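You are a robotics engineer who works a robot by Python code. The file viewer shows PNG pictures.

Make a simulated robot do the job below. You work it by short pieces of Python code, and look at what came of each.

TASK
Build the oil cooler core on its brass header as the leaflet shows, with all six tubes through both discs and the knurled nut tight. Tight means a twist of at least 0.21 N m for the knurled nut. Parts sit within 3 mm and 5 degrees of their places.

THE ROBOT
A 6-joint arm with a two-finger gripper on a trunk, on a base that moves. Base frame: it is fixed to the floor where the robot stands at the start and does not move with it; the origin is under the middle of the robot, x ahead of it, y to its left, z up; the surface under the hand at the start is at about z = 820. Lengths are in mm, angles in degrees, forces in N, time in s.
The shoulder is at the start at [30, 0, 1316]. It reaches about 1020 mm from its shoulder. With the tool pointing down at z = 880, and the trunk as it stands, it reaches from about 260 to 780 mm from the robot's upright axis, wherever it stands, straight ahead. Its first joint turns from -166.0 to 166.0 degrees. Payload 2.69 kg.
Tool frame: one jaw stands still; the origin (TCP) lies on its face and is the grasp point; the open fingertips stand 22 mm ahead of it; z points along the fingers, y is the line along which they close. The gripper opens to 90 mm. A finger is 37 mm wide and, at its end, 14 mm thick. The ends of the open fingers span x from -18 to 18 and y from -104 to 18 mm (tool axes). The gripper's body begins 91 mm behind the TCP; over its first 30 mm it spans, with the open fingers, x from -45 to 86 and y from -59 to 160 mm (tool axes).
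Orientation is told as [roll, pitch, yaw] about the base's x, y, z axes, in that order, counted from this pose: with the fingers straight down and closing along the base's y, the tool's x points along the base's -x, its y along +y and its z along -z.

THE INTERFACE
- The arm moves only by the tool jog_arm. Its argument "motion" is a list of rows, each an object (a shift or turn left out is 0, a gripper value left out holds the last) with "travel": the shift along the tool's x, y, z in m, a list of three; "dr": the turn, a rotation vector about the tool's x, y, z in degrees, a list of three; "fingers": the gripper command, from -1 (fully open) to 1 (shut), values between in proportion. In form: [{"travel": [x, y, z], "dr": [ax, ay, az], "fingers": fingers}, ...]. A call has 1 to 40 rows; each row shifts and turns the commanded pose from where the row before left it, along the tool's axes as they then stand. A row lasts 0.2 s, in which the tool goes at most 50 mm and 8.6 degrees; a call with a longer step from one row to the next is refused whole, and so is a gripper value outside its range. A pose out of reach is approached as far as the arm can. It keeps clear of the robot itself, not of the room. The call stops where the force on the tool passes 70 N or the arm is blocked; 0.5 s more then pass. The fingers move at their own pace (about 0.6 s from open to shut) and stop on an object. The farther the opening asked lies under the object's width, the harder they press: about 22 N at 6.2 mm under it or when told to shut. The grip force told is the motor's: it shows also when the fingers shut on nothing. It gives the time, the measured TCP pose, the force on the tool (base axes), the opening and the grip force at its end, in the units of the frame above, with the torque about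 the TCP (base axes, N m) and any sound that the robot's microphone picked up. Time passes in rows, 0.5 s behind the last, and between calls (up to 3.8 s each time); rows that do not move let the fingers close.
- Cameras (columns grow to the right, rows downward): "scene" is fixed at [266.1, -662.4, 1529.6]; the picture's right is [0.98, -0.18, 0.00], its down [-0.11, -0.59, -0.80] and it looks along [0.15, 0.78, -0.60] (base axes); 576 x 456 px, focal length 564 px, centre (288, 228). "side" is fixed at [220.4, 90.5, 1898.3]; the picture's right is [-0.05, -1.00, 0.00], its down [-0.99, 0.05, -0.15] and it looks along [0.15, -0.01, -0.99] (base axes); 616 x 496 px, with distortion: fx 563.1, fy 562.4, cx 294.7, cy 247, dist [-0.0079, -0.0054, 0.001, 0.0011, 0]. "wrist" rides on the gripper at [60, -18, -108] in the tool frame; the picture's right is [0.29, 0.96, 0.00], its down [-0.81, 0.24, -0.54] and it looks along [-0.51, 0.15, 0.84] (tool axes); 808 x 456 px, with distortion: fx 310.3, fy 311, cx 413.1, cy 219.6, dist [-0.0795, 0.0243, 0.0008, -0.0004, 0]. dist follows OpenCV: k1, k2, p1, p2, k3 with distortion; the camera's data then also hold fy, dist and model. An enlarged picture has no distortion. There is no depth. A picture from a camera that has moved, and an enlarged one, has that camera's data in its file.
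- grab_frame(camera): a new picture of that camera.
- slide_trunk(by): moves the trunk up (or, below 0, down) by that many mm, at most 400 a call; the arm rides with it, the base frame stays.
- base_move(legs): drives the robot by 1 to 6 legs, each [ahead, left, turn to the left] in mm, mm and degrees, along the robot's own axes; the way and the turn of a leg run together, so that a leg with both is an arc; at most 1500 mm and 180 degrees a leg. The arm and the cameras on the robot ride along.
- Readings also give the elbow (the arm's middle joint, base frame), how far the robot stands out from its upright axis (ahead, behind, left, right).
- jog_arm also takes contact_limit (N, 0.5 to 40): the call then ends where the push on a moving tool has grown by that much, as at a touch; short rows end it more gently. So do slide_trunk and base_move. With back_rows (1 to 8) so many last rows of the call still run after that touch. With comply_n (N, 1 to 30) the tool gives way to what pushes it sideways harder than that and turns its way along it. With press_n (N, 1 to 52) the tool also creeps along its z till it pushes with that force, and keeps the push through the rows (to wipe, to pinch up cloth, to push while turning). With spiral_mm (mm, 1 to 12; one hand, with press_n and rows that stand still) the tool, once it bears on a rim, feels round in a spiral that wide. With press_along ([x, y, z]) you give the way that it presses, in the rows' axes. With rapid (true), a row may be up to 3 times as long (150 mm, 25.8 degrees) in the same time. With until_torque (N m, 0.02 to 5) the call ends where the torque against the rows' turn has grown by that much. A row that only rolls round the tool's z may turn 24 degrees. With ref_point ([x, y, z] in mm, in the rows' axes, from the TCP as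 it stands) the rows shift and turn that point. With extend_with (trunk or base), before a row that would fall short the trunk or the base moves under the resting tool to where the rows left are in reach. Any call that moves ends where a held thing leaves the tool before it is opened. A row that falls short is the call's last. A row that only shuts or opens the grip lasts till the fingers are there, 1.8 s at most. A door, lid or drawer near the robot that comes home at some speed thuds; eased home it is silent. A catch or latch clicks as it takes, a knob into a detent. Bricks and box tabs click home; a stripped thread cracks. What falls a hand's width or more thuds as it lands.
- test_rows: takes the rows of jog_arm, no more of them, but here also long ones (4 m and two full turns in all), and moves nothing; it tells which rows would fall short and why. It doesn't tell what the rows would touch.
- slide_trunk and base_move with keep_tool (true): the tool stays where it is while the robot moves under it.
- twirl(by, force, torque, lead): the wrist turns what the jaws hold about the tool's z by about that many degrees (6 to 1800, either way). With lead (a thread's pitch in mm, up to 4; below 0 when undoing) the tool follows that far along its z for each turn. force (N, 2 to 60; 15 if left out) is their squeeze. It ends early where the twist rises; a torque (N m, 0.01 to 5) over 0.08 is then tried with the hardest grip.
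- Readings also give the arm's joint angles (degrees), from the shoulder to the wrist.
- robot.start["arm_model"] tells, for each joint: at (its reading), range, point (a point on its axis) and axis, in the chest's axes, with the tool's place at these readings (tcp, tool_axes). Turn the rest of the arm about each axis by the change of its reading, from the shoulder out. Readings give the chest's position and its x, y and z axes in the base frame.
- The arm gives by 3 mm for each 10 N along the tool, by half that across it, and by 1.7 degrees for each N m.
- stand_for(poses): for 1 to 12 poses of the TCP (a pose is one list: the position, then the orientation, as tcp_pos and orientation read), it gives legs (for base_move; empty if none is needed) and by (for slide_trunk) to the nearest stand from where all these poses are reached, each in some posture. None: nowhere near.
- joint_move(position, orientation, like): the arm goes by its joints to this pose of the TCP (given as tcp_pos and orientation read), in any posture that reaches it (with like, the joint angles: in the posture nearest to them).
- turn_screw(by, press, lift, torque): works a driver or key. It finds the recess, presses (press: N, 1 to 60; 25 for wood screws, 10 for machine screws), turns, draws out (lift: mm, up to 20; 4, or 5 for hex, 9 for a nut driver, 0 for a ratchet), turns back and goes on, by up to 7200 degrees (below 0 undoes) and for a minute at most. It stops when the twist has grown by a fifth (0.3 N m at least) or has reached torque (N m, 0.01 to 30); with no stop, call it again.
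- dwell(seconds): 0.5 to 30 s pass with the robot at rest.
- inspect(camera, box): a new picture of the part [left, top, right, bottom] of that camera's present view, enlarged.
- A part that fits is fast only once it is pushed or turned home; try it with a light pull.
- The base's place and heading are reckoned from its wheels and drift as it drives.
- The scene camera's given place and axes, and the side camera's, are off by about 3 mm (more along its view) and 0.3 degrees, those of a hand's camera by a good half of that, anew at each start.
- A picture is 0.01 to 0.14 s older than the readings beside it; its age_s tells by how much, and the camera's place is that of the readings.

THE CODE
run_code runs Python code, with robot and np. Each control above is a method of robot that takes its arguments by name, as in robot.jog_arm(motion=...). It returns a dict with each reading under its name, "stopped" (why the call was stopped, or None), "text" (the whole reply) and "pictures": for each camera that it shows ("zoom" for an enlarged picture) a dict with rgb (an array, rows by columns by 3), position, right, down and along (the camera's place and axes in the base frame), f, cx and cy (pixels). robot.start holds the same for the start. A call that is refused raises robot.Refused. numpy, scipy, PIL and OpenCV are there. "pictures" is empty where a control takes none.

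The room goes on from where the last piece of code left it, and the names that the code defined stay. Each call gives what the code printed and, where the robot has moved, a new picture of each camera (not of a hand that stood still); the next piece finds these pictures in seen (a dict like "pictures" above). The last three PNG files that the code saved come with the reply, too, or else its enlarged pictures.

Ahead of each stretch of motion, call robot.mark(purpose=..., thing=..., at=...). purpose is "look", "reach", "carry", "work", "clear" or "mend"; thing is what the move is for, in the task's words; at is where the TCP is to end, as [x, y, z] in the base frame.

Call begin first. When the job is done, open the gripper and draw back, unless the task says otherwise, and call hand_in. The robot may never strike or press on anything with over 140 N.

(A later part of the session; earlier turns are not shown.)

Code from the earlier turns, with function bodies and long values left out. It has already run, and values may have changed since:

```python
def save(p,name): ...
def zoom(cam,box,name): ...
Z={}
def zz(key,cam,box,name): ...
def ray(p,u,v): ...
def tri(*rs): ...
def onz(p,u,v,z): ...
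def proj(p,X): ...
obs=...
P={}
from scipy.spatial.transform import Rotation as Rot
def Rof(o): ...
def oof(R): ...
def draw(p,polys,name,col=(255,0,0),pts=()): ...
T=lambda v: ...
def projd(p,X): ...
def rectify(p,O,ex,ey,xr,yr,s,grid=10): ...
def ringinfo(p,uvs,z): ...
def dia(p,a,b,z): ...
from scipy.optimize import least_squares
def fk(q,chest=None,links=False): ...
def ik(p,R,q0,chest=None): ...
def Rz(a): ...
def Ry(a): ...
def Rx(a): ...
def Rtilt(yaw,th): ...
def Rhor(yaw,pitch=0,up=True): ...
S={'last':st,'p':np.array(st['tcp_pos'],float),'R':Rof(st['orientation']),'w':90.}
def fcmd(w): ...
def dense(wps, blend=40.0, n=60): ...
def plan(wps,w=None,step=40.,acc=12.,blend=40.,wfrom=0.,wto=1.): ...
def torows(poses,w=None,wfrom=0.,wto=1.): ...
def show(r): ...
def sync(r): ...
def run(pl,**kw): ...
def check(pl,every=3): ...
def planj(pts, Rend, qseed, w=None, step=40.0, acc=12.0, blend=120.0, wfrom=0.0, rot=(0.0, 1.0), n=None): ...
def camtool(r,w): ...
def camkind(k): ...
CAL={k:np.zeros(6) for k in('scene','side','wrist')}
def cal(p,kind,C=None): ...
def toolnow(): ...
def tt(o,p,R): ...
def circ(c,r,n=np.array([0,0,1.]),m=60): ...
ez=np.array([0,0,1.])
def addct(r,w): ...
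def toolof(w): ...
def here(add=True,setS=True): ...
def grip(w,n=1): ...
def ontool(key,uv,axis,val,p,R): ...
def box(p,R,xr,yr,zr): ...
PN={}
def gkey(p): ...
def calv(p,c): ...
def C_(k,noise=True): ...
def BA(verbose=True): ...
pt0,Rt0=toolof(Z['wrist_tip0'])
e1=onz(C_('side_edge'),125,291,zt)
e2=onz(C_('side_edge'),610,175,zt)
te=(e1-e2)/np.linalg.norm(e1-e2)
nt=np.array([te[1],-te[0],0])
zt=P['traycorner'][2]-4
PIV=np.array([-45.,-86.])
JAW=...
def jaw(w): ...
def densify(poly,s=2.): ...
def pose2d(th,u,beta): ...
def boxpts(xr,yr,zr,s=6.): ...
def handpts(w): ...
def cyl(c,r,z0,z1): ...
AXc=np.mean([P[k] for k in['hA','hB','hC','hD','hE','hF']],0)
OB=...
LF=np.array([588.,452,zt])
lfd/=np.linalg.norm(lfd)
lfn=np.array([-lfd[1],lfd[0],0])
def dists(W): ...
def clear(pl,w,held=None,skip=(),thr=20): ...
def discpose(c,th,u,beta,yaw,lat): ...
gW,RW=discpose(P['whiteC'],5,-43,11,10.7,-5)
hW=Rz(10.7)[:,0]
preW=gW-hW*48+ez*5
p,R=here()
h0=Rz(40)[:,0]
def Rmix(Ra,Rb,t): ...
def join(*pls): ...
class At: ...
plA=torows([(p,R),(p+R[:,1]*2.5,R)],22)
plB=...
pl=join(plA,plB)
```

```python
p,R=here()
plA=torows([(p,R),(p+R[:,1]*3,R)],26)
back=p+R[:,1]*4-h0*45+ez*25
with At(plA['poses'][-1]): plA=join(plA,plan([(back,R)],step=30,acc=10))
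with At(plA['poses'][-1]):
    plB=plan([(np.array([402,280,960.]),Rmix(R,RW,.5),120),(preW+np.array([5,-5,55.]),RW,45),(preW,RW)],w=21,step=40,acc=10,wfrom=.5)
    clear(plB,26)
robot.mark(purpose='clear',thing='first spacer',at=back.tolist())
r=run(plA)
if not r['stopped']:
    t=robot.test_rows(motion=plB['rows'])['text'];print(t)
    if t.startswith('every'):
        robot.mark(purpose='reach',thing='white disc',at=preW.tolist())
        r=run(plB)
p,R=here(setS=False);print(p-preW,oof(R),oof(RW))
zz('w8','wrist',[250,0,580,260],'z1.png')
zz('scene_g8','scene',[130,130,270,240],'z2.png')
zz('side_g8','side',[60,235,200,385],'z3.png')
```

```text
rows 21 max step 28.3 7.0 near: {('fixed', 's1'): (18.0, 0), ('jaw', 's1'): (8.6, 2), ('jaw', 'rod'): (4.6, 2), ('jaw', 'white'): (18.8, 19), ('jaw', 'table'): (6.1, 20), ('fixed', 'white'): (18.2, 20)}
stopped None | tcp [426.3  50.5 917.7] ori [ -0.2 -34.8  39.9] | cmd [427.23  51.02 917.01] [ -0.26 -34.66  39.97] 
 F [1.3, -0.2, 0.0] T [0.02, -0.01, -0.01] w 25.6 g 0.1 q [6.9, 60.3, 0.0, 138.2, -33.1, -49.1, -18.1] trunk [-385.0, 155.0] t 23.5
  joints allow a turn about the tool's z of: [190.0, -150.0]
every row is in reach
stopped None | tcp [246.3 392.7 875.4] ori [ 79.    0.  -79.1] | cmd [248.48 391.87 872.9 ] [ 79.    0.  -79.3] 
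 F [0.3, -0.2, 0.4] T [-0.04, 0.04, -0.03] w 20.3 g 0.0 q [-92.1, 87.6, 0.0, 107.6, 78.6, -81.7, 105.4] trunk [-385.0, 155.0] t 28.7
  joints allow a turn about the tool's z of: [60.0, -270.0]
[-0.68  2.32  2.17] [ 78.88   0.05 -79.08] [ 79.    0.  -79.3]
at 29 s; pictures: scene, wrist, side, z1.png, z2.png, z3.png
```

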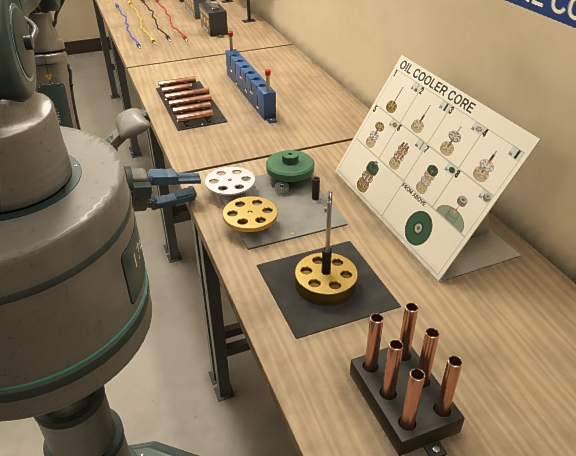

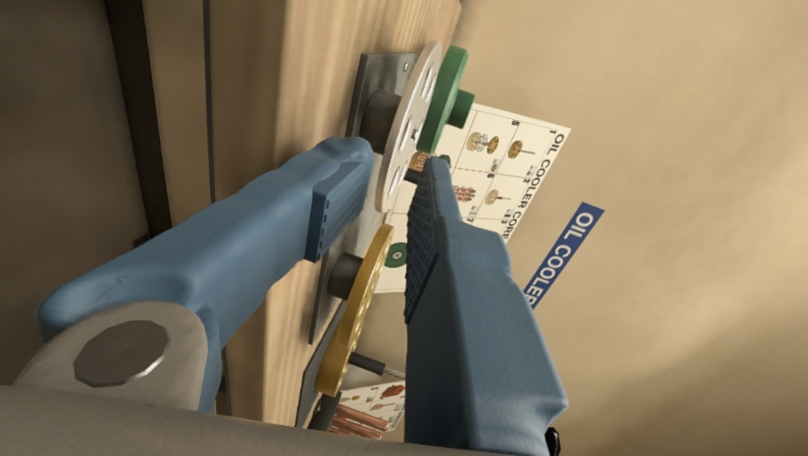

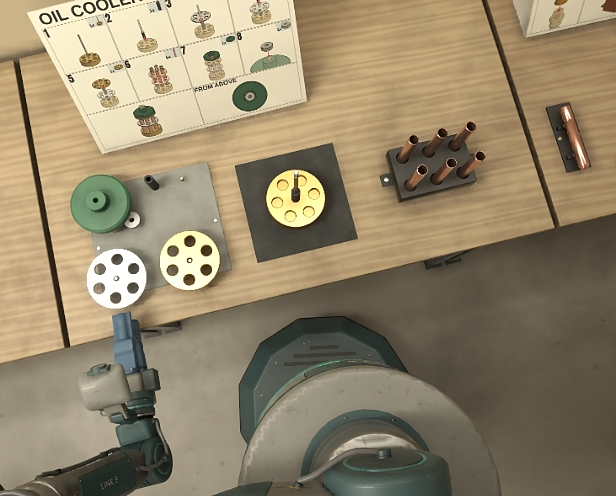

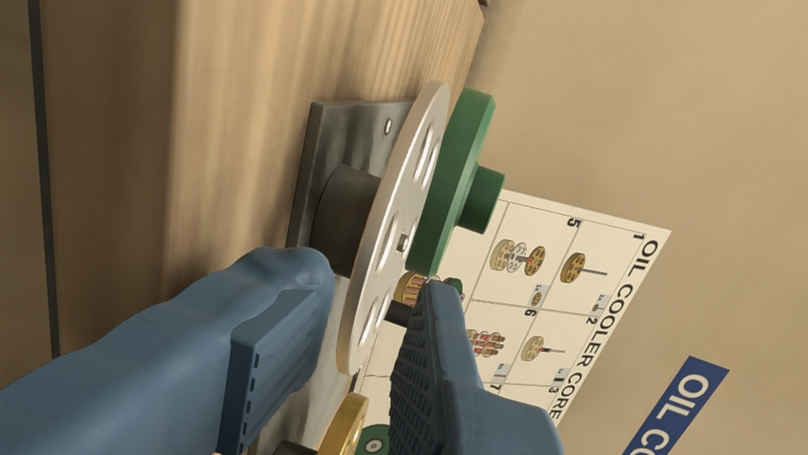

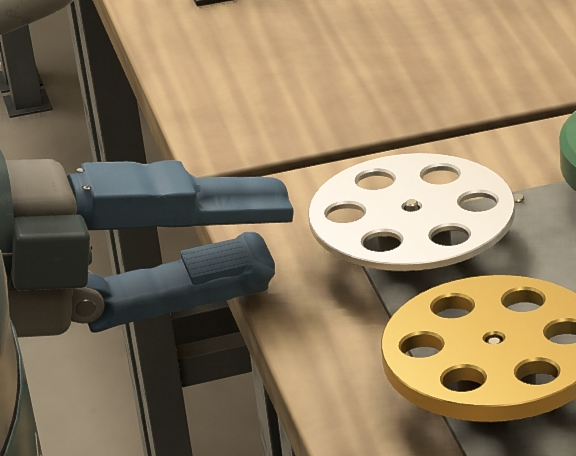

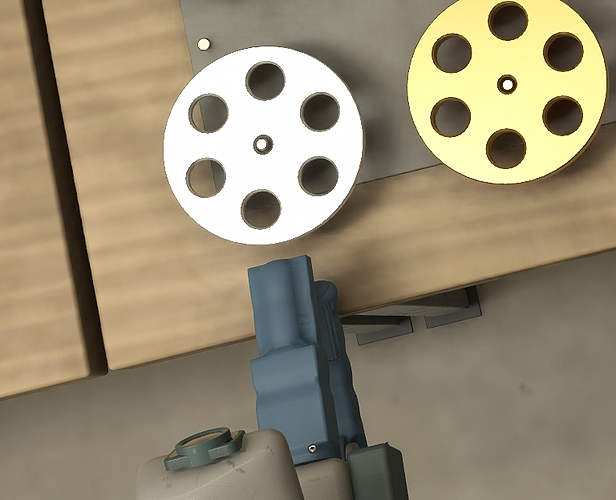

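```python
p8,R8=p,R
zz('scene_g8b','scene',[135,150,231,226],'z2.png')
J=jaw(20.3)
hand=[[p+R@np.array([x,a,b]) for a,b in np.r_[J,J[:1]]] for x in(-17,17)]+[[p+R@np.array(v,float) for v in[(-15,1.5,-46),(-15,1.5,21),(15,1.5,21),(15,1.5,-46)]]]
env=[circ(P['whiteC']-ez*h,r) for h,r in((0,55.5),(5,55.5),(30.5,20))]+[[e1*[1,1,0]+ez*zt,e2*[1,1,0]+ez*zt]]
e3=e1+(e2-e1)*0.25
draw(C_('w8'),hand+env[:3]+[[e3*[1,1,0]+ez*zt,e2*[1,1,0]+ez*zt]],'z1.png');draw(C_('scene_g8b'),hand+env,'z2.png');draw(C_('side_g8'),hand+env,'z3.png')
print(P['whiteC'],zt)
```

```text
[334.9  413.29 856.52] 821.4750137907381
at 29 s; pictures: z1.png, z2.png, z3.png
```

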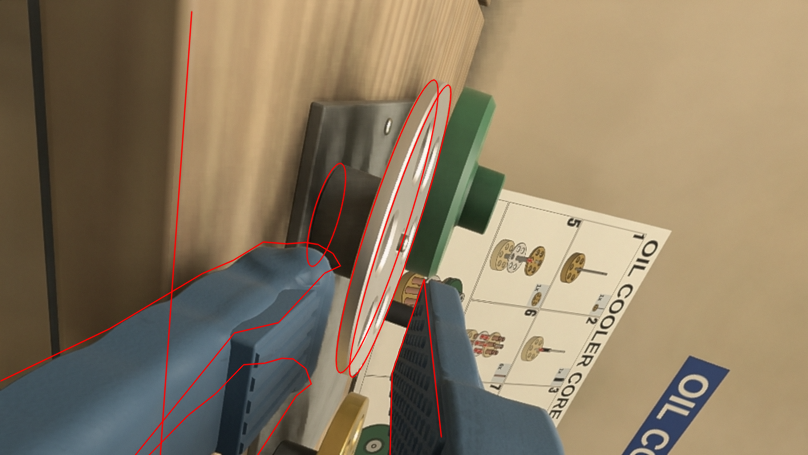

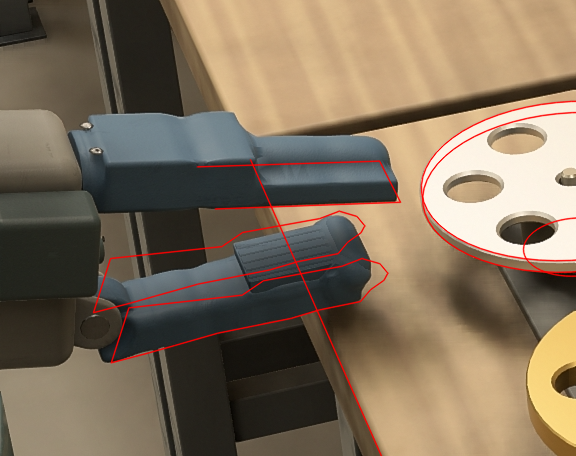

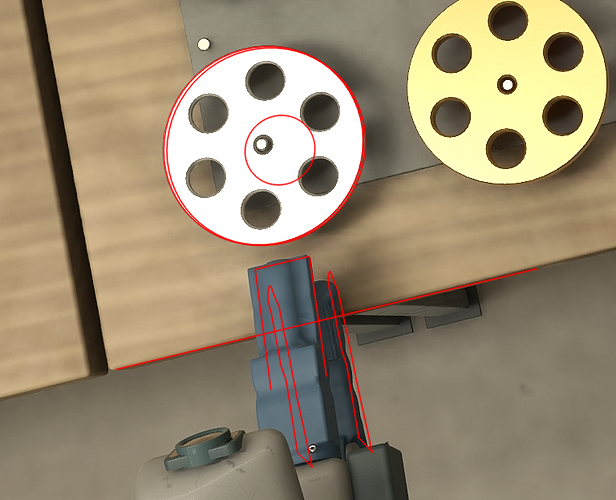

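```python
JAW=np.array([(-59,-79),(-55,-66),(-52,-57),(-47,-42),(-43.5,-29),(-40,-17),(-36.5,-9),(-33,4),(-28.5,7),(-24.5,11.5),(-21.5,12.5),(-17.8,9),(-15.8,2),(-18.5,-4),(-25,-31),(-31,-38),(-36,-75)],float)
def jaw(w):
    c=np.array([-15.8,2])-PIV;a=np.arcsin(np.clip((45-w)/np.linalg.norm(c),-1,1))-np.arctan2(c[0],c[1])
    d=JAW-PIV;return PIV+np.c_[d[:,0]*np.cos(a)+d[:,1]*np.sin(a),d[:,1]*np.cos(a)-d[:,0]*np.sin(a)]
gW,RW=discpose(P['whiteC'],5,-38,11,10.7,-5);gW=gW+ez*0.3
p,R=here()
pl=plan([(gW-hW*34,RW,8),(gW,RW)],step=5,acc=5)
clear(pl,20.3,thr=12)
robot.mark(purpose='reach',thing='white disc',at=gW.tolist())
r=run(pl,contact_limit=5)
p,R=here(setS=False);print(p-gW,oof(R),oof(RW))
zz('w9','wrist',[250,0,580,330],'z1.png')
zz('scene_g9','scene',[150,140,270,235],'z2.png')
```

```text
rows 11 max step 5.0 0.1 near: {('jaw', 'table'): (4.5, 10), ('fixed', 'white'): (7.2, 5), ('jaw', 'white'): (4.3, 7), ('jaw', 'pedW'): (7.7, 10)}
stopped None | tcp [301.4 400.8 867.2] ori [ 79.1   0.4 -79.5] | cmd [300.47 401.69 867.25] [ 79.    0.  -79.3] 
 F [0.2, 0.3, 0.5] T [-0.01, 0.0, 0.03] w 20.3 g 0.0 q [-83.5, 88.5, 0.0, 105.0, 71.0, -83.3, 103.6] trunk [-385.0, 155.0] t 31.4
  joints allow a turn about the tool's z of: [70.0, -270.0]
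[ 1.74 -1.62  0.86] [ 79.03   0.4  -79.69] [ 79.    0.  -79.3]
at 31 s; pictures: scene, wrist, side, z1.png, z2.png
```

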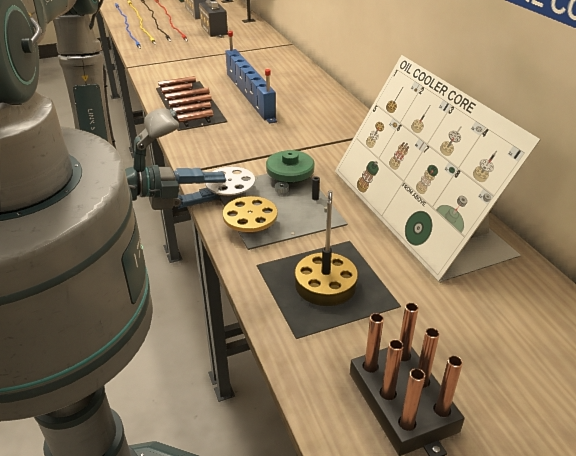

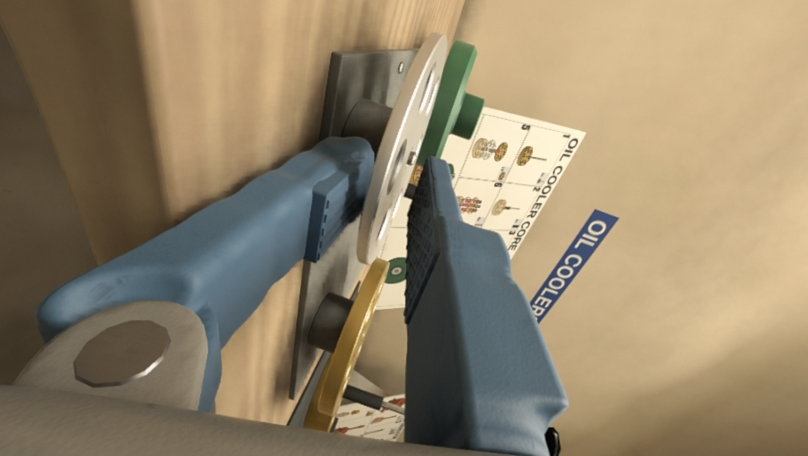

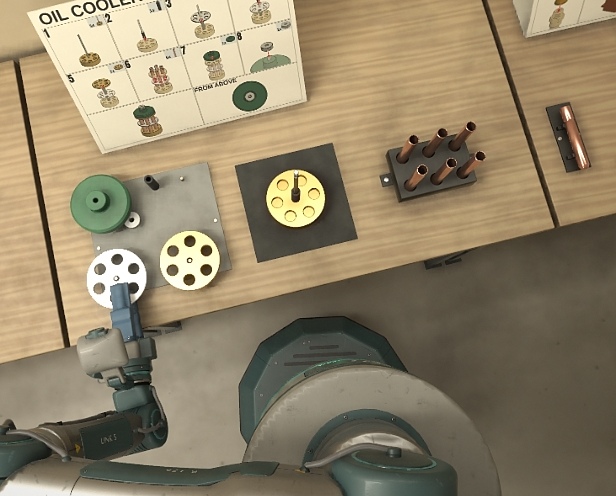

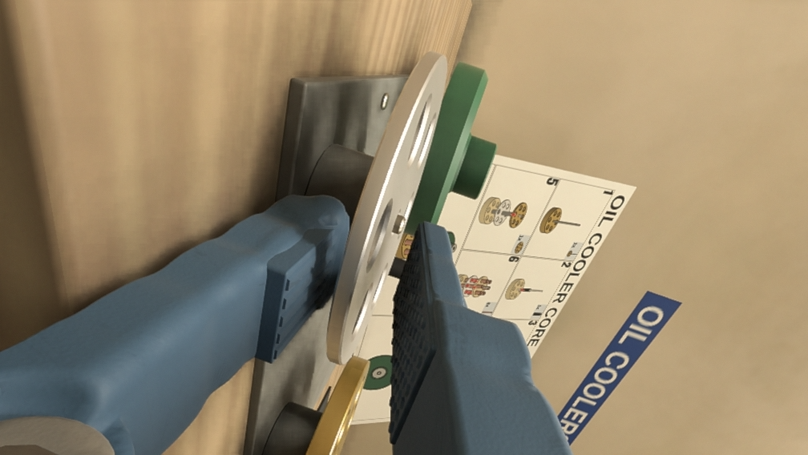

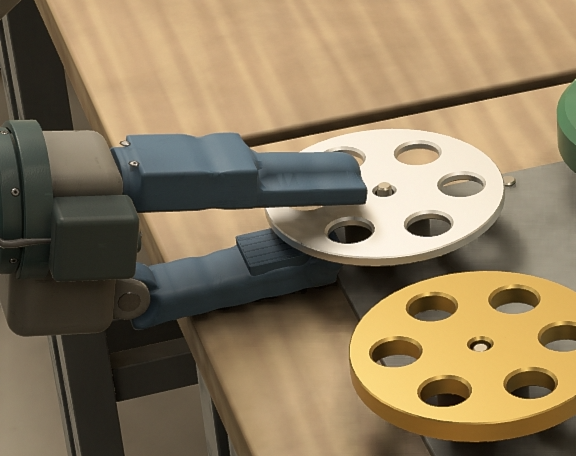

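```python
def gripseq(ws,extra=0):
    return join(*[torows([(S['p'],S['R'])],w) for w in list(ws)+[ws[-1]]*extra])
r=run(gripseq([16.5,12.7,8.8,0]))
p,R=here(setS=False);print(p-gW,oof(R))
zz('w10','wrist',[250,0,580,330],'z1.png')
zz('scene_g10','scene',[150,140,270,235],'z2.png')
zz('side_g10','side',[70,238,164,318],'z3.png')
```

```text
stopped None | tcp [301.6 401.1 867.3] ori [ 79.1   0.1 -79.6] | cmd [300.47 401.69 867.25] [ 79.    0.  -79.3] 
 F [1.2, -0.6, 0.6] T [-0.04, 0.03, 0.02] w 5.0 g 20.8 q [-83.5, 88.5, 0.0, 104.9, 71.1, -83.3, 103.2] trunk [-385.0, 155.0] t 33.0
  mean force: [0.1, -0.02, -0.28] | joints allow a turn about the tool's z of: [70.0, -270.0]
[ 1.31 -0.77 -0.29] [ 79.05   0.02 -79.57]
at 33 s; pictures: scene, wrist, side, z1.png, z2.png, z3.png
```

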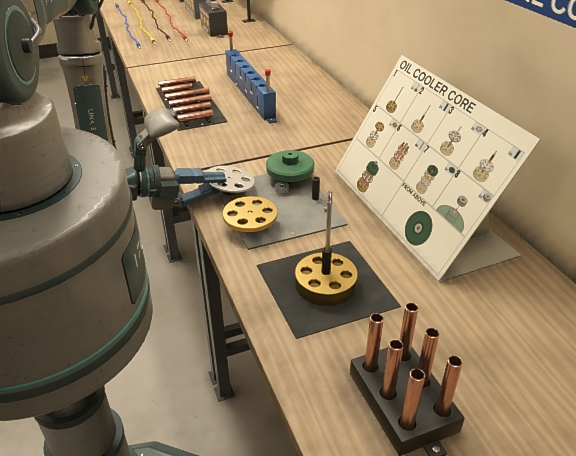

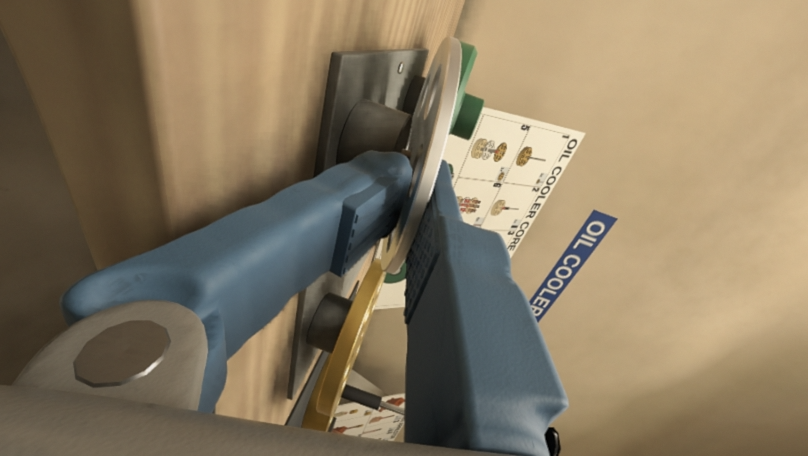

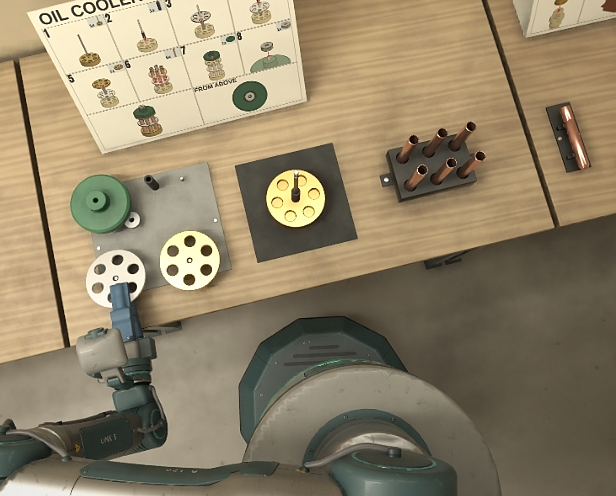

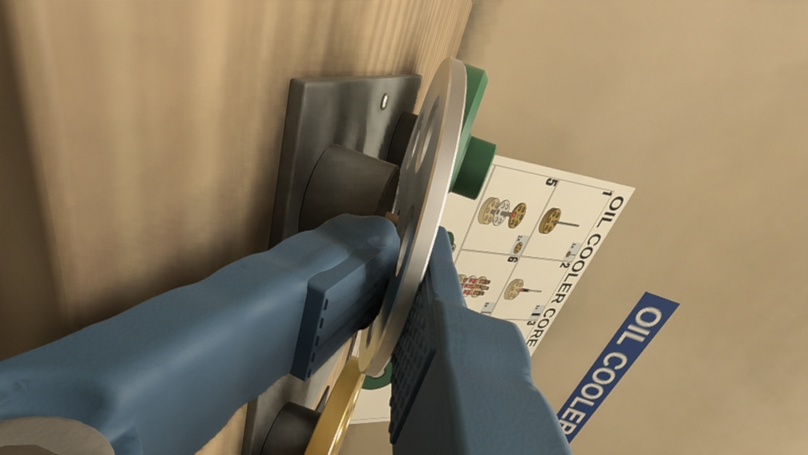

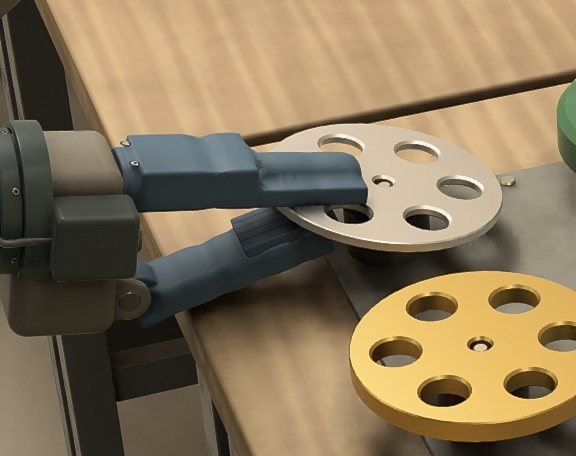

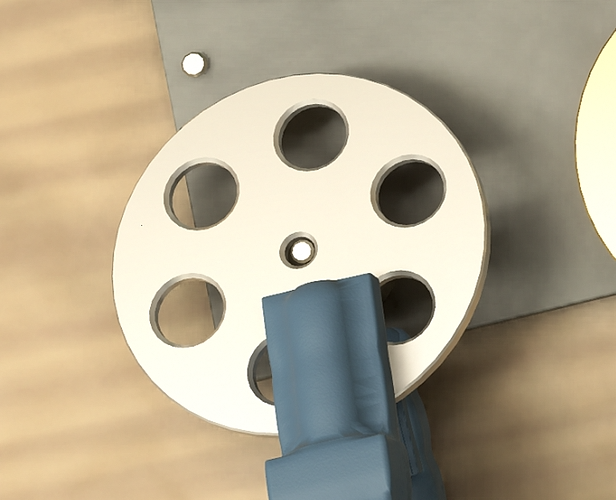

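```python
RH=36.0
def holes(c,Rd): return np.array([c]+[c+Rd@Rz(60*i)@np.array([RH,0,0]) for i in range(6)])
def fitdisc(views,c0,R0_,tiltsd=3.):
    asg={k:[int(np.argmin(np.linalg.norm(proj(C_(k),holes(c0,R0_))-uv,axis=1))) for uv in v] for k,v in views.items()}
    def f(x):
        Rd=R0_@Rot.from_rotvec(np.radians(x[3:])).as_matrix();Hh=holes(x[:3],Rd)
        return np.concatenate([(proj(C_(k),Hh[asg[k]])-np.array(v)).ravel() for k,v in views.items()]+[x[3:5]/tiltsd,(x[:3]-c0)/10])
    s=least_squares(f,np.r_[c0,0,0,0]);Rd=R0_@Rot.from_rotvec(np.radians(s.x[3:])).as_matrix()
    print('disc',s.x[:3],'xyz angles',Rot.from_matrix(Rd).as_euler('xyz',degrees=True),'rms',np.sqrt(np.mean(s.fun**2)).round(2))
    return s.x[:3],Rd
hk=['hA','hB','hC','hD','hE','hF']
cH,RHd=fitdisc({c:[obs[k][c] for k in hk if c in obs[k]] for c in('side_head','scene_head','wrist_head','w7_sp')},AXc,Rz(-19),.01)
cW,RWd=fitdisc({'side_g10':[(297.5,250),(311,135.5),(408.5,190.5),(201.5,194),(187.5,310.5)],'scene_g10':[(383,181),(461,187),(427,218),(417,151)]},P['whiteC']+ez*4,Rz(10.7)@Ry(11)@Rz(-14))
p,R=here()
H={'c':R.T@(cW-p),'R':R.T@RWd};print(H['c'],H['R'][:,2])
angH=Rot.from_matrix(RHd).as_euler('xyz',degrees=True)[2]
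v=Rhor(0)@H['R'][:,0];yawP=angH+60-np.degrees(np.arctan2(v[1],v[0]));print(angH,yawP)
RP=Rhor(yawP);tg=np.array([AXc[0],AXc[1],1027.4+5+9])-RP@H['c']
def discpts(c,Rd,th): return np.concatenate([(circ(-ez*h,r,m=40))@Rd.T+c for h in(0,th) for r in(55.5,45,35,25,15,8)])
held=discpts(H['c'],H['R'],5)
pl=plan([(p+ez*60,R,35),(np.array([450,310,1030.]),Rmix(R,RP,.4),120),(tg+np.array([15,90,25.]),Rmix(R,RP,.88),50),(tg,RP)],step=34,acc=6)
clear(pl,5,held);check(pl,2)
```

```text
disc [472.56  73.54 853.31] xyz angles [  0.     0.   -18.98] rms 0.3
disc [334.9  413.55 861.61] xyz angles [-2.09 11.1  -2.55] rms 0.4
[ 6.42  1.36 35.24] [-0.01  1.    0.01]
-18.978555559839418 53.766275388131746
rows 21 max step 33.1 3.9 near: {('fixed', 'white'): (8.9, 0), ('fixed', 'pedW'): (13.9, 0), ('fixed', 'pinW'): (12.3, 0), ('jaw', 'white'): (-2.4, 1), ('jaw', 'pedW'): (10.0, 0), ('jaw', 'table'): (10.1, 0), ('held', 'white'): (-2.4, 0), ('held', 'pedW'): (4.5, 0), ('held', 'pinW'): (3.4, 0), ('jaw', 'rod'): (-1.4, 16), ('held', 'rod'): (9.8, 20), ('fixed', 'rod'): (15.1, 19)}
0 [302. 401. 873.] [-83.  88.   0. 106.  70. -83. 103.] 0.0
2 [302. 401. 902.] [-83.  84.   0. 110.  70. -84. 103.] 0.0
4 [322. 388. 941.] [-79.  79.   0. 117.  64. -87. 105.] 0.0
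6 [371. 359. 975.] [-67.  76.   0. 125.  48. -96. 106.] 0.0
8 [ 415.  325. 1007.] [ -52.   73.    0.  131.   28. -104.  102.] 0.0
10 [ 445.  280. 1031.] [ -35.   72.    0.  135.    5. -111.   93.] 0.0
12 [ 461.  222. 1047.] [ -16.   71.    0.  137.  -24. -112.   80.] 0.0
14 [ 468.  157. 1059.] [   4.   69.    0.  135.  -51. -104.   72.] 0.0
16 [ 466.   97. 1055.] [ 18.  69.   0. 131. -69. -97.  72.] 0.0
18 [ 460.   58. 1045.] [ 25.  71.   0. 127. -79. -93.  73.] 0.0
20 [ 457.   41. 1040.] [ 28.  71.   0. 125. -82. -92.  74.] 0.0
would fall short: row 10, 11, 12, 13, 14, 15, 16, 17, 18, 19, 20, 21 (row 10: the arm would meet the robot's body; short by 26.0 mm and 3.0 degrees; another posture of the arm reaches the last pose; with extend_with the robot looks for a place from which the rows are in reach)
at 33 s; pictures: scene, wrist, side
```

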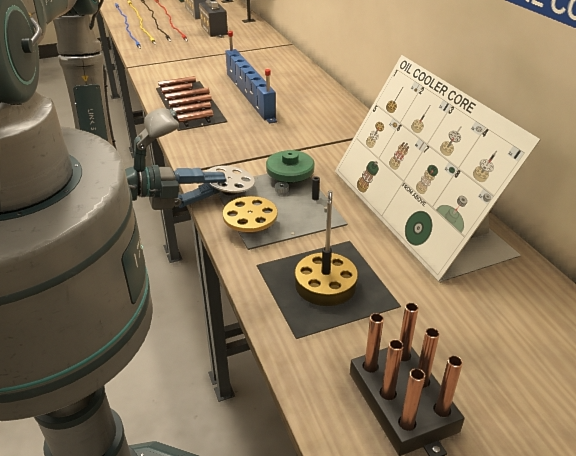

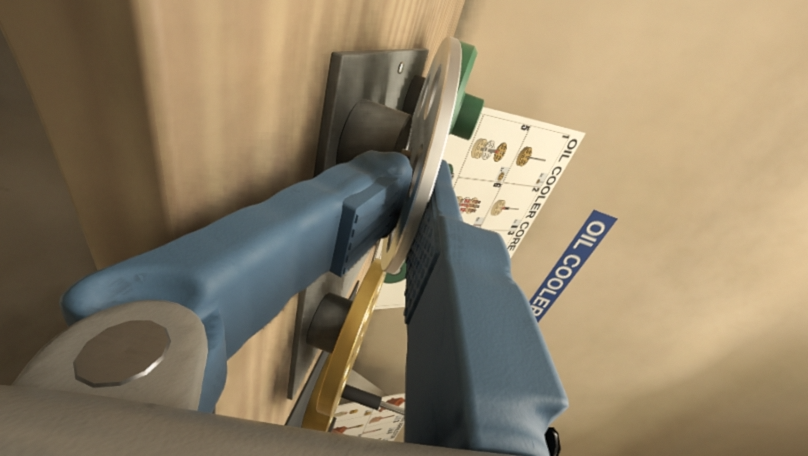

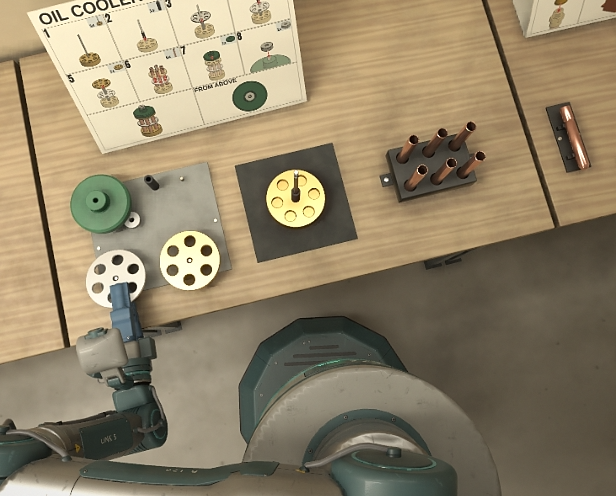

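```python
OB.pop('white')
def ok(pl): return robot.test_rows(motion=pl['rows'])['text'][:150]
for xm,zm,pit in((470,1080,11),(490,1090,16),(500,1100,22)):
    pl=plan([(p+ez*60,R,35),(np.array([xm,330,zm-20.]),Rhor(24,pit),120),(np.array([xm-15,90,zm+5.]),Rhor(45,pit*.6),60),(tg,RP)],step=34,acc=6)
    clear(pl,5,held);print(xm,zm,pit,ok(pl))
```

```text
rows 23 max step 32.5 3.5 near: {('fixed', 'pedW'): (13.9, 0), ('fixed', 'pinW'): (12.3, 0), ('jaw', 'pedW'): (10.0, 0), ('jaw', 'table'): (10.1, 0), ('held', 'pedW'): (4.5, 0), ('held', 'pinW'): (3.4, 0), ('jaw', 'rod'): (15.8, 19), ('held', 'rod'): (9.8, 22), ('fixed', 'rod'): (16.3, 22)}
470 1080 11 would fall short: row 14, 15, 16, 17, 18, 19, 20, 21, 22, 23 (row 14: the arm would meet the robot's body; short by 28.0 mm and 3.0 degrees; another p
rows 24 max step 32.4 3.7 near: {('fixed', 'pedW'): (13.9, 0), ('fixed', 'pinW'): (12.3, 0), ('jaw', 'pedW'): (10.0, 0), ('jaw', 'table'): (10.1, 0), ('held', 'pedW'): (4.5, 0), ('held', 'pinW'): (3.4, 0), ('jaw', 'rod'): (15.9, 21), ('held', 'rod'): (9.8, 23), ('fixed', 'rod'): (16.3, 23)}
490 1090 16 every row is in reach
rows 24 max step 33.6 4.2 near: {('fixed', 'pedW'): (13.9, 0), ('fixed', 'pinW'): (12.3, 0), ('jaw', 'pedW'): (10.1, 0), ('jaw', 'table'): (10.2, 0), ('held', 'pedW'): (4.5, 0), ('held', 'pinW'): (3.4, 0), ('jaw', 'rod'): (17.4, 21), ('held', 'rod'): (9.8, 23), ('fixed', 'rod'): (16.3, 23)}
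500 1100 22 every row is in reach
at 33 s; pictures: scene, wrist, side
```

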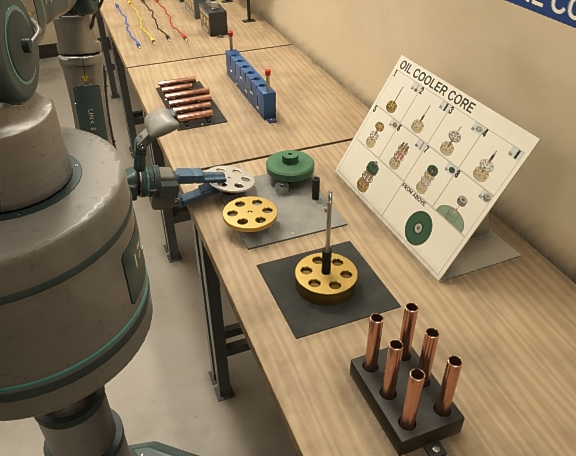

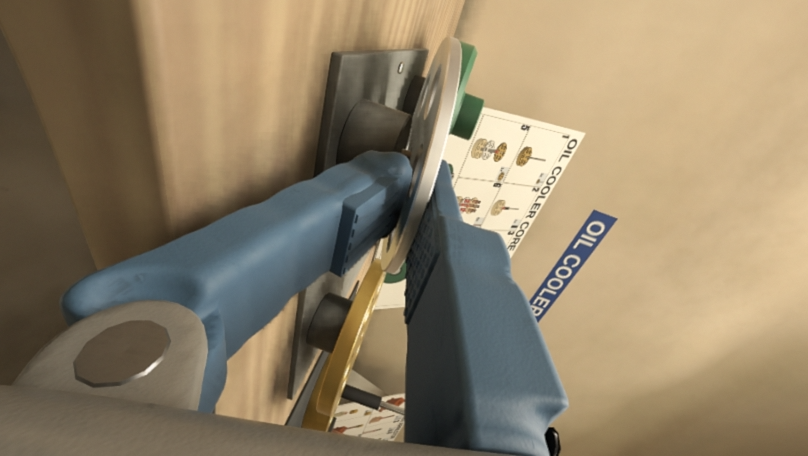

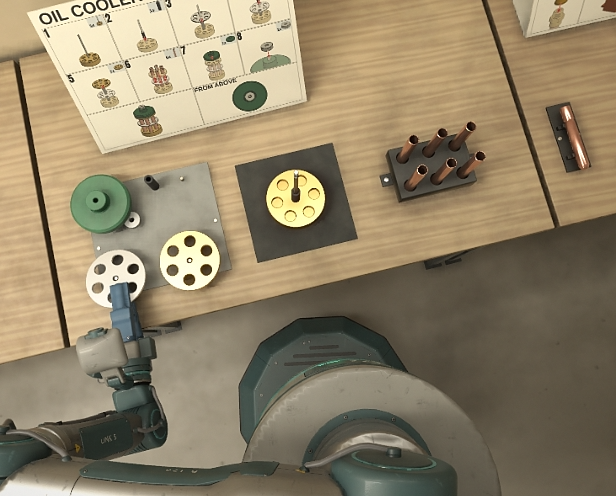

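```python
with At(pl['poses'][-1]): dn=torows([(tg-ez*d,RP) for d in(45,90,135)])
t=ok(join(pl,dn));print(t)
if t.startswith('every'):
    robot.mark(purpose='carry',thing='white disc',at=tg.tolist())
    r=run(pl)
    p,R=here(setS=False);print(p-tg,oof(R),oof(RP),p+R@H['c']-P['rodtop'])
    zz('w11','wrist',[250,0,580,330],'z1.png')
    zz('scene_g11','scene',[285,145,381,221],'z2.png')
    zz('side_g11','side',[245,128,347,211],'z3.png')
```

```text
every row is in reach
stopped None | tcp [ 457.1   40.7 1038.8] ori [ 90.    0.1 -36.1] | cmd [ 456.91   41.34 1040.04] [ 90.     0.   -36.23] 
 F [-0.2, 0.3, -0.4] T [-0.01, 0.01, 0.0] w 5.0 g 21.2 q [28.1, 71.3, 0.0, 126.4, -82.4, -92.4, 72.4] trunk [-385.0, 155.0] t 38.9
  joints allow a turn about the tool's z of: [100.0, -240.0]
[-0.82 -0.46 -1.34] [ 89.92   0.13 -36.08] [ 90.     0.   -36.23] [-1.11 -0.56 12.6 ]
at 39 s; pictures: scene, wrist, side, z1.png, z2.png, z3.png
```

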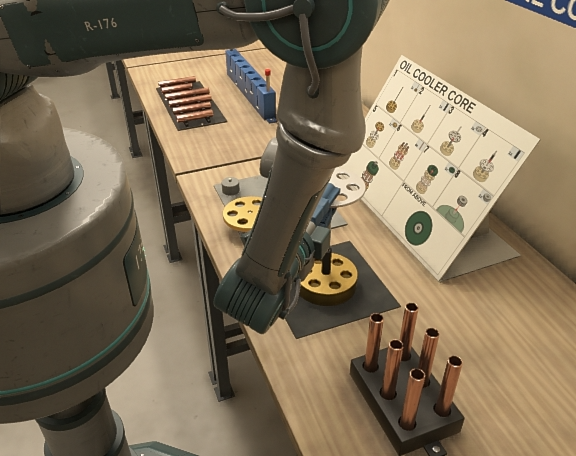

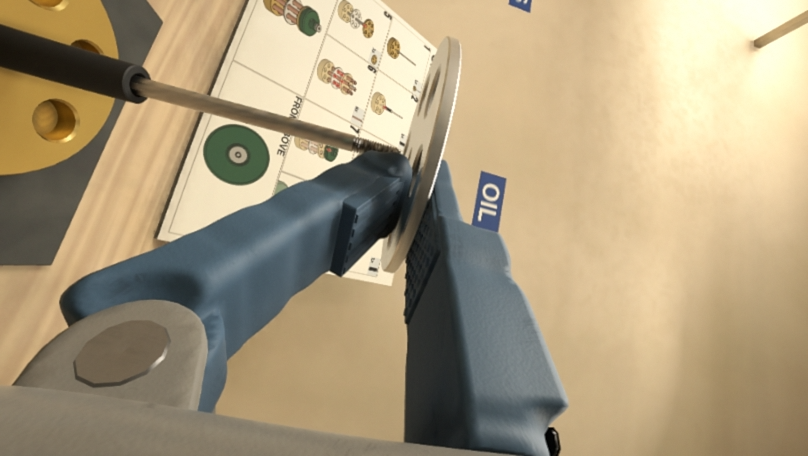

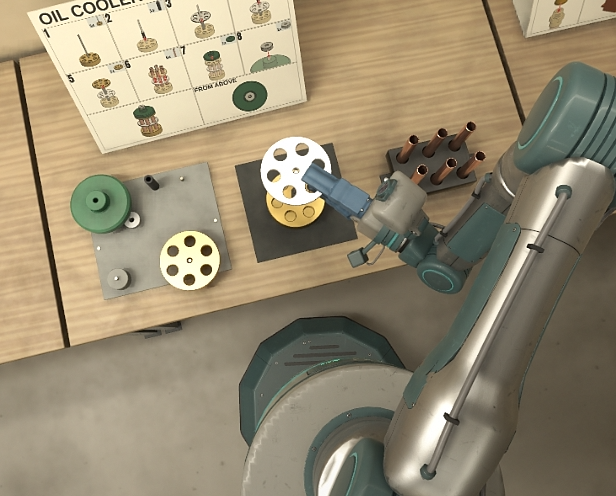

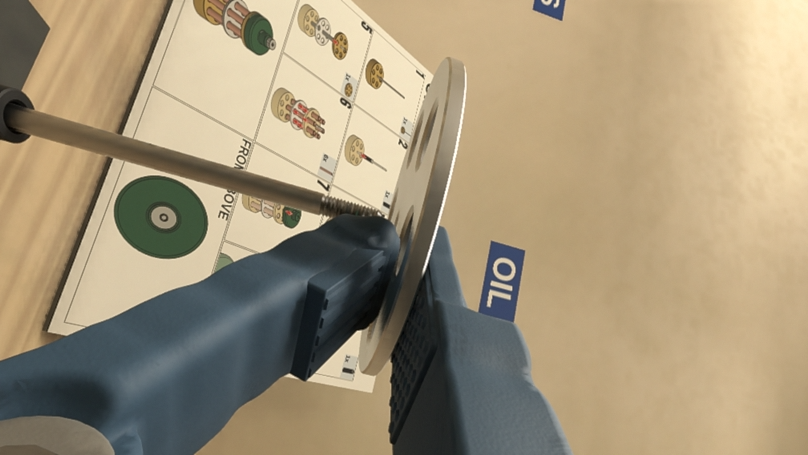

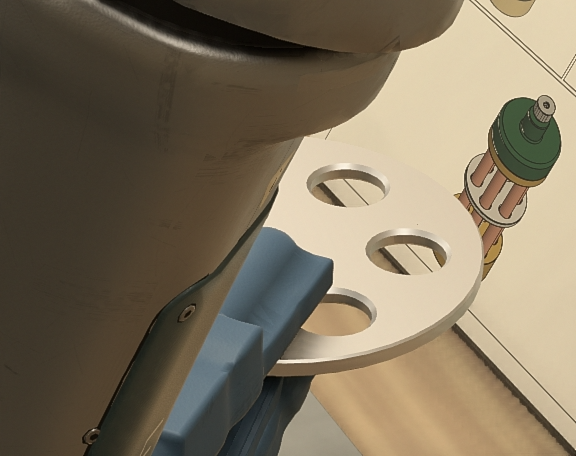

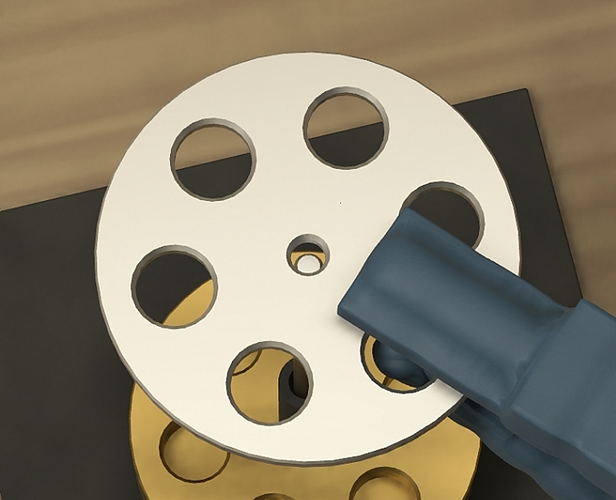

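```python
c,Rd=fitdisc({'side_g11':[(307.5,254.5),(346,127.5),(213,159.5),(174,287),(269.5,383)],'scene_g11':[(348.5,185),(408.5,251.5)]},p+R@H['c'],R@H['R'])
rt=onz(C_('side_g11'),308.5,265,P['rodtop'][2]);print(rt,P['rodtop'],c-rt)
```

```text
disc [ 472.54   73.87 1038.9 ] xyz angles [-0.26 -0.14 41.14] rms 0.32
[ 473.04   73.6  1027.42] [ 472.78   73.69 1027.42] [-0.49  0.27 11.48]
at 39 s; pictures: none, as the robot has not moved
```

```python
p,R=here();H={'c':R.T@(c-p),'R':R.T@Rd}
cor=np.array([0.4,-0.25,0])
ds=[3,6,9,12,16,22,30,40,50,60,70,80,90,100,110,118,122,125]
robot.mark(purpose='carry',thing='white disc',at=(p+cor-ez*128).tolist())
r=run(torows([(p+cor-ez*d,R) for d in ds]+[(p+cor-ez*ds[-1],R)]*2),contact_limit=4)
p,R=here(setS=False);print(p,oof(R),p+R@H['c'])
zz('w12','wrist',[250,0,580,330],'z1.png')
zz('scene_g12','scene',[280,210,376,300],'z2.png')
zz('side_g12','side',[247,150,345,230],'z3.png')
```

```text
stopped stopped in row 16: the force on the tool changed by as much as was asked; the commanded pose now lies on the row's line, as far along as the tool got | tcp [457.6  39.9 930.3] ori [ 90.    0.1 -36. ] | cmd [457.6  39.9 930.3] [ 90.    0.1 -36. ] 
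 F [-1.4, -0.4, -1.2] T [-0.03, 0.01, -0.01] w 5.0 g 21.2 q [28.0, 86.8, 0.0, 112.2, -82.4, -92.6, 71.0] trunk [-385.0, 155.0] t 44.5
  joints allow a turn about the tool's z of: [100.0, -240.0] | stopped in row 16: the force on the tool changed by as much as was asked; the commanded pose now lies on the row's line, as far along as the tool got
[458.16  40.28 931.01] [ 90.04   0.11 -35.91] [474.5   73.32 931.28]
at 45 s; pictures: scene, wrist, side, z1.png, z2.png, z3.png
```

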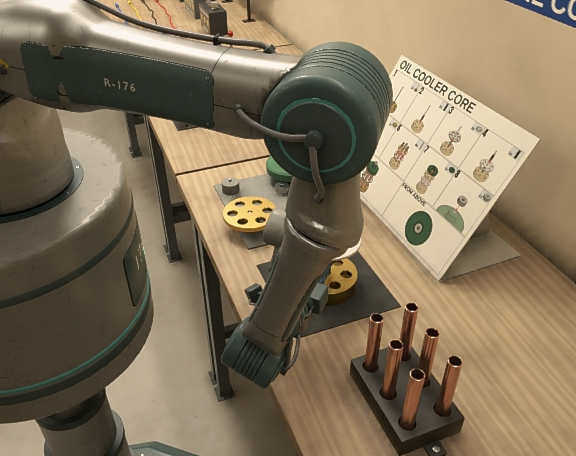

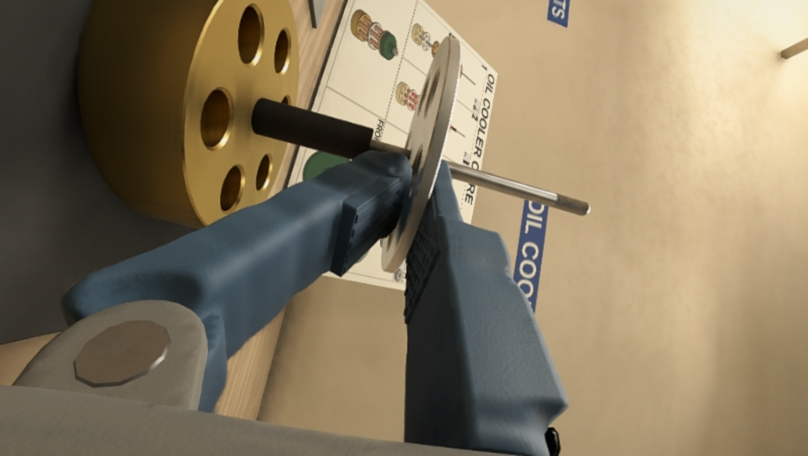

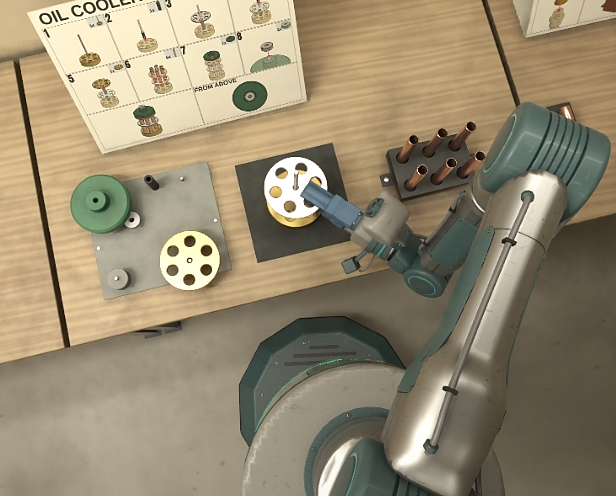

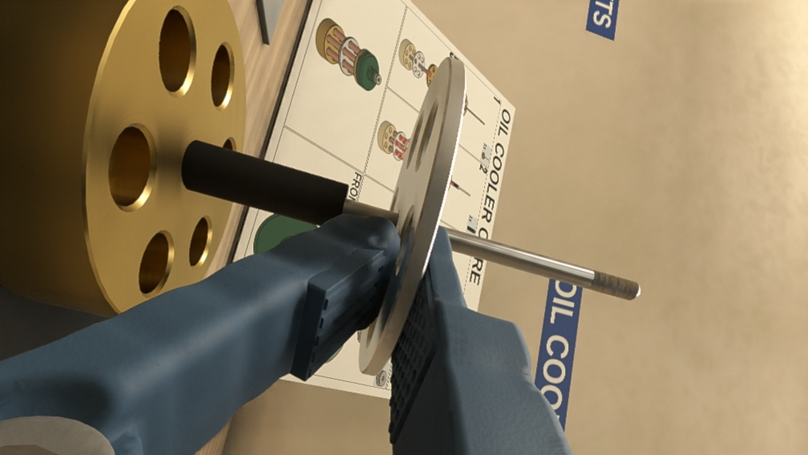

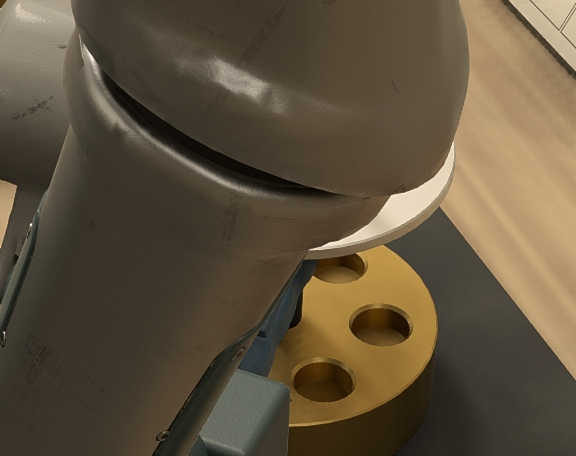

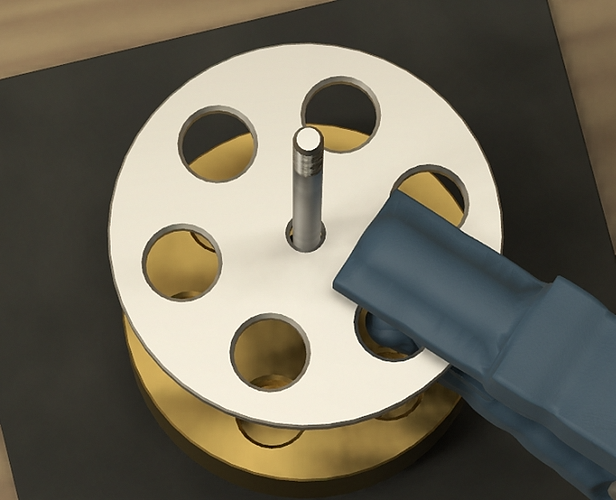

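```python
c,Rd=fitdisc({'side_g12':[(306,235),(341,114),(217.5,144),(182,263),(270.5,353)]},p+R@H['c'],R@H['R'],.3)
draw(C_('w12'),[circ(AXc+ez*h,8.25) for h in(0,52.5)]+[circ(p+R@H['c']-ez*h,55.5) for h in(0,5)],'z3.png')
p,R=here()
cor=np.array([-1.0,0,0])
r=run(torows([(p+cor-ez*d,R) for d in (2,6,10,14,17,19,20,20,20)]),contact_limit=5)
p,R=here(setS=False);print(p,oof(R),p+R@H['c'])
zz('w13','wrist',[330,30,530,230],'z1.png')
zz('side_g13','side',[247,150,345,230],'z2.png')
```

```text
disc [472.51  73.85 933.42] xyz angles [-0.25 -0.29 41.16] rms 0.47
stopped None | tcp [455.6  39.9 911.7] ori [ 90.    0.1 -36.1] | cmd [457.16  40.28 911.01] [ 90.04   0.11 -35.91] 
 F [-0.9, -0.4, -1.8] T [-0.04, 0.04, 0.0] w 5.0 g 20.8 q [28.0, 89.5, 0.0, 109.5, -82.4, -92.6, 71.0] trunk [-385.0, 155.0] t 46.5
  mean force: [-0.22, -0.78, -0.82] | joints allow a turn about the tool's z of: [100.0, -240.0]
[456.41  39.72 912.51] [ 89.94   0.14 -36.11] [472.87  72.7  912.73]
at 47 s; pictures: scene, wrist, side, z3.png, z1.png, z2.png
```

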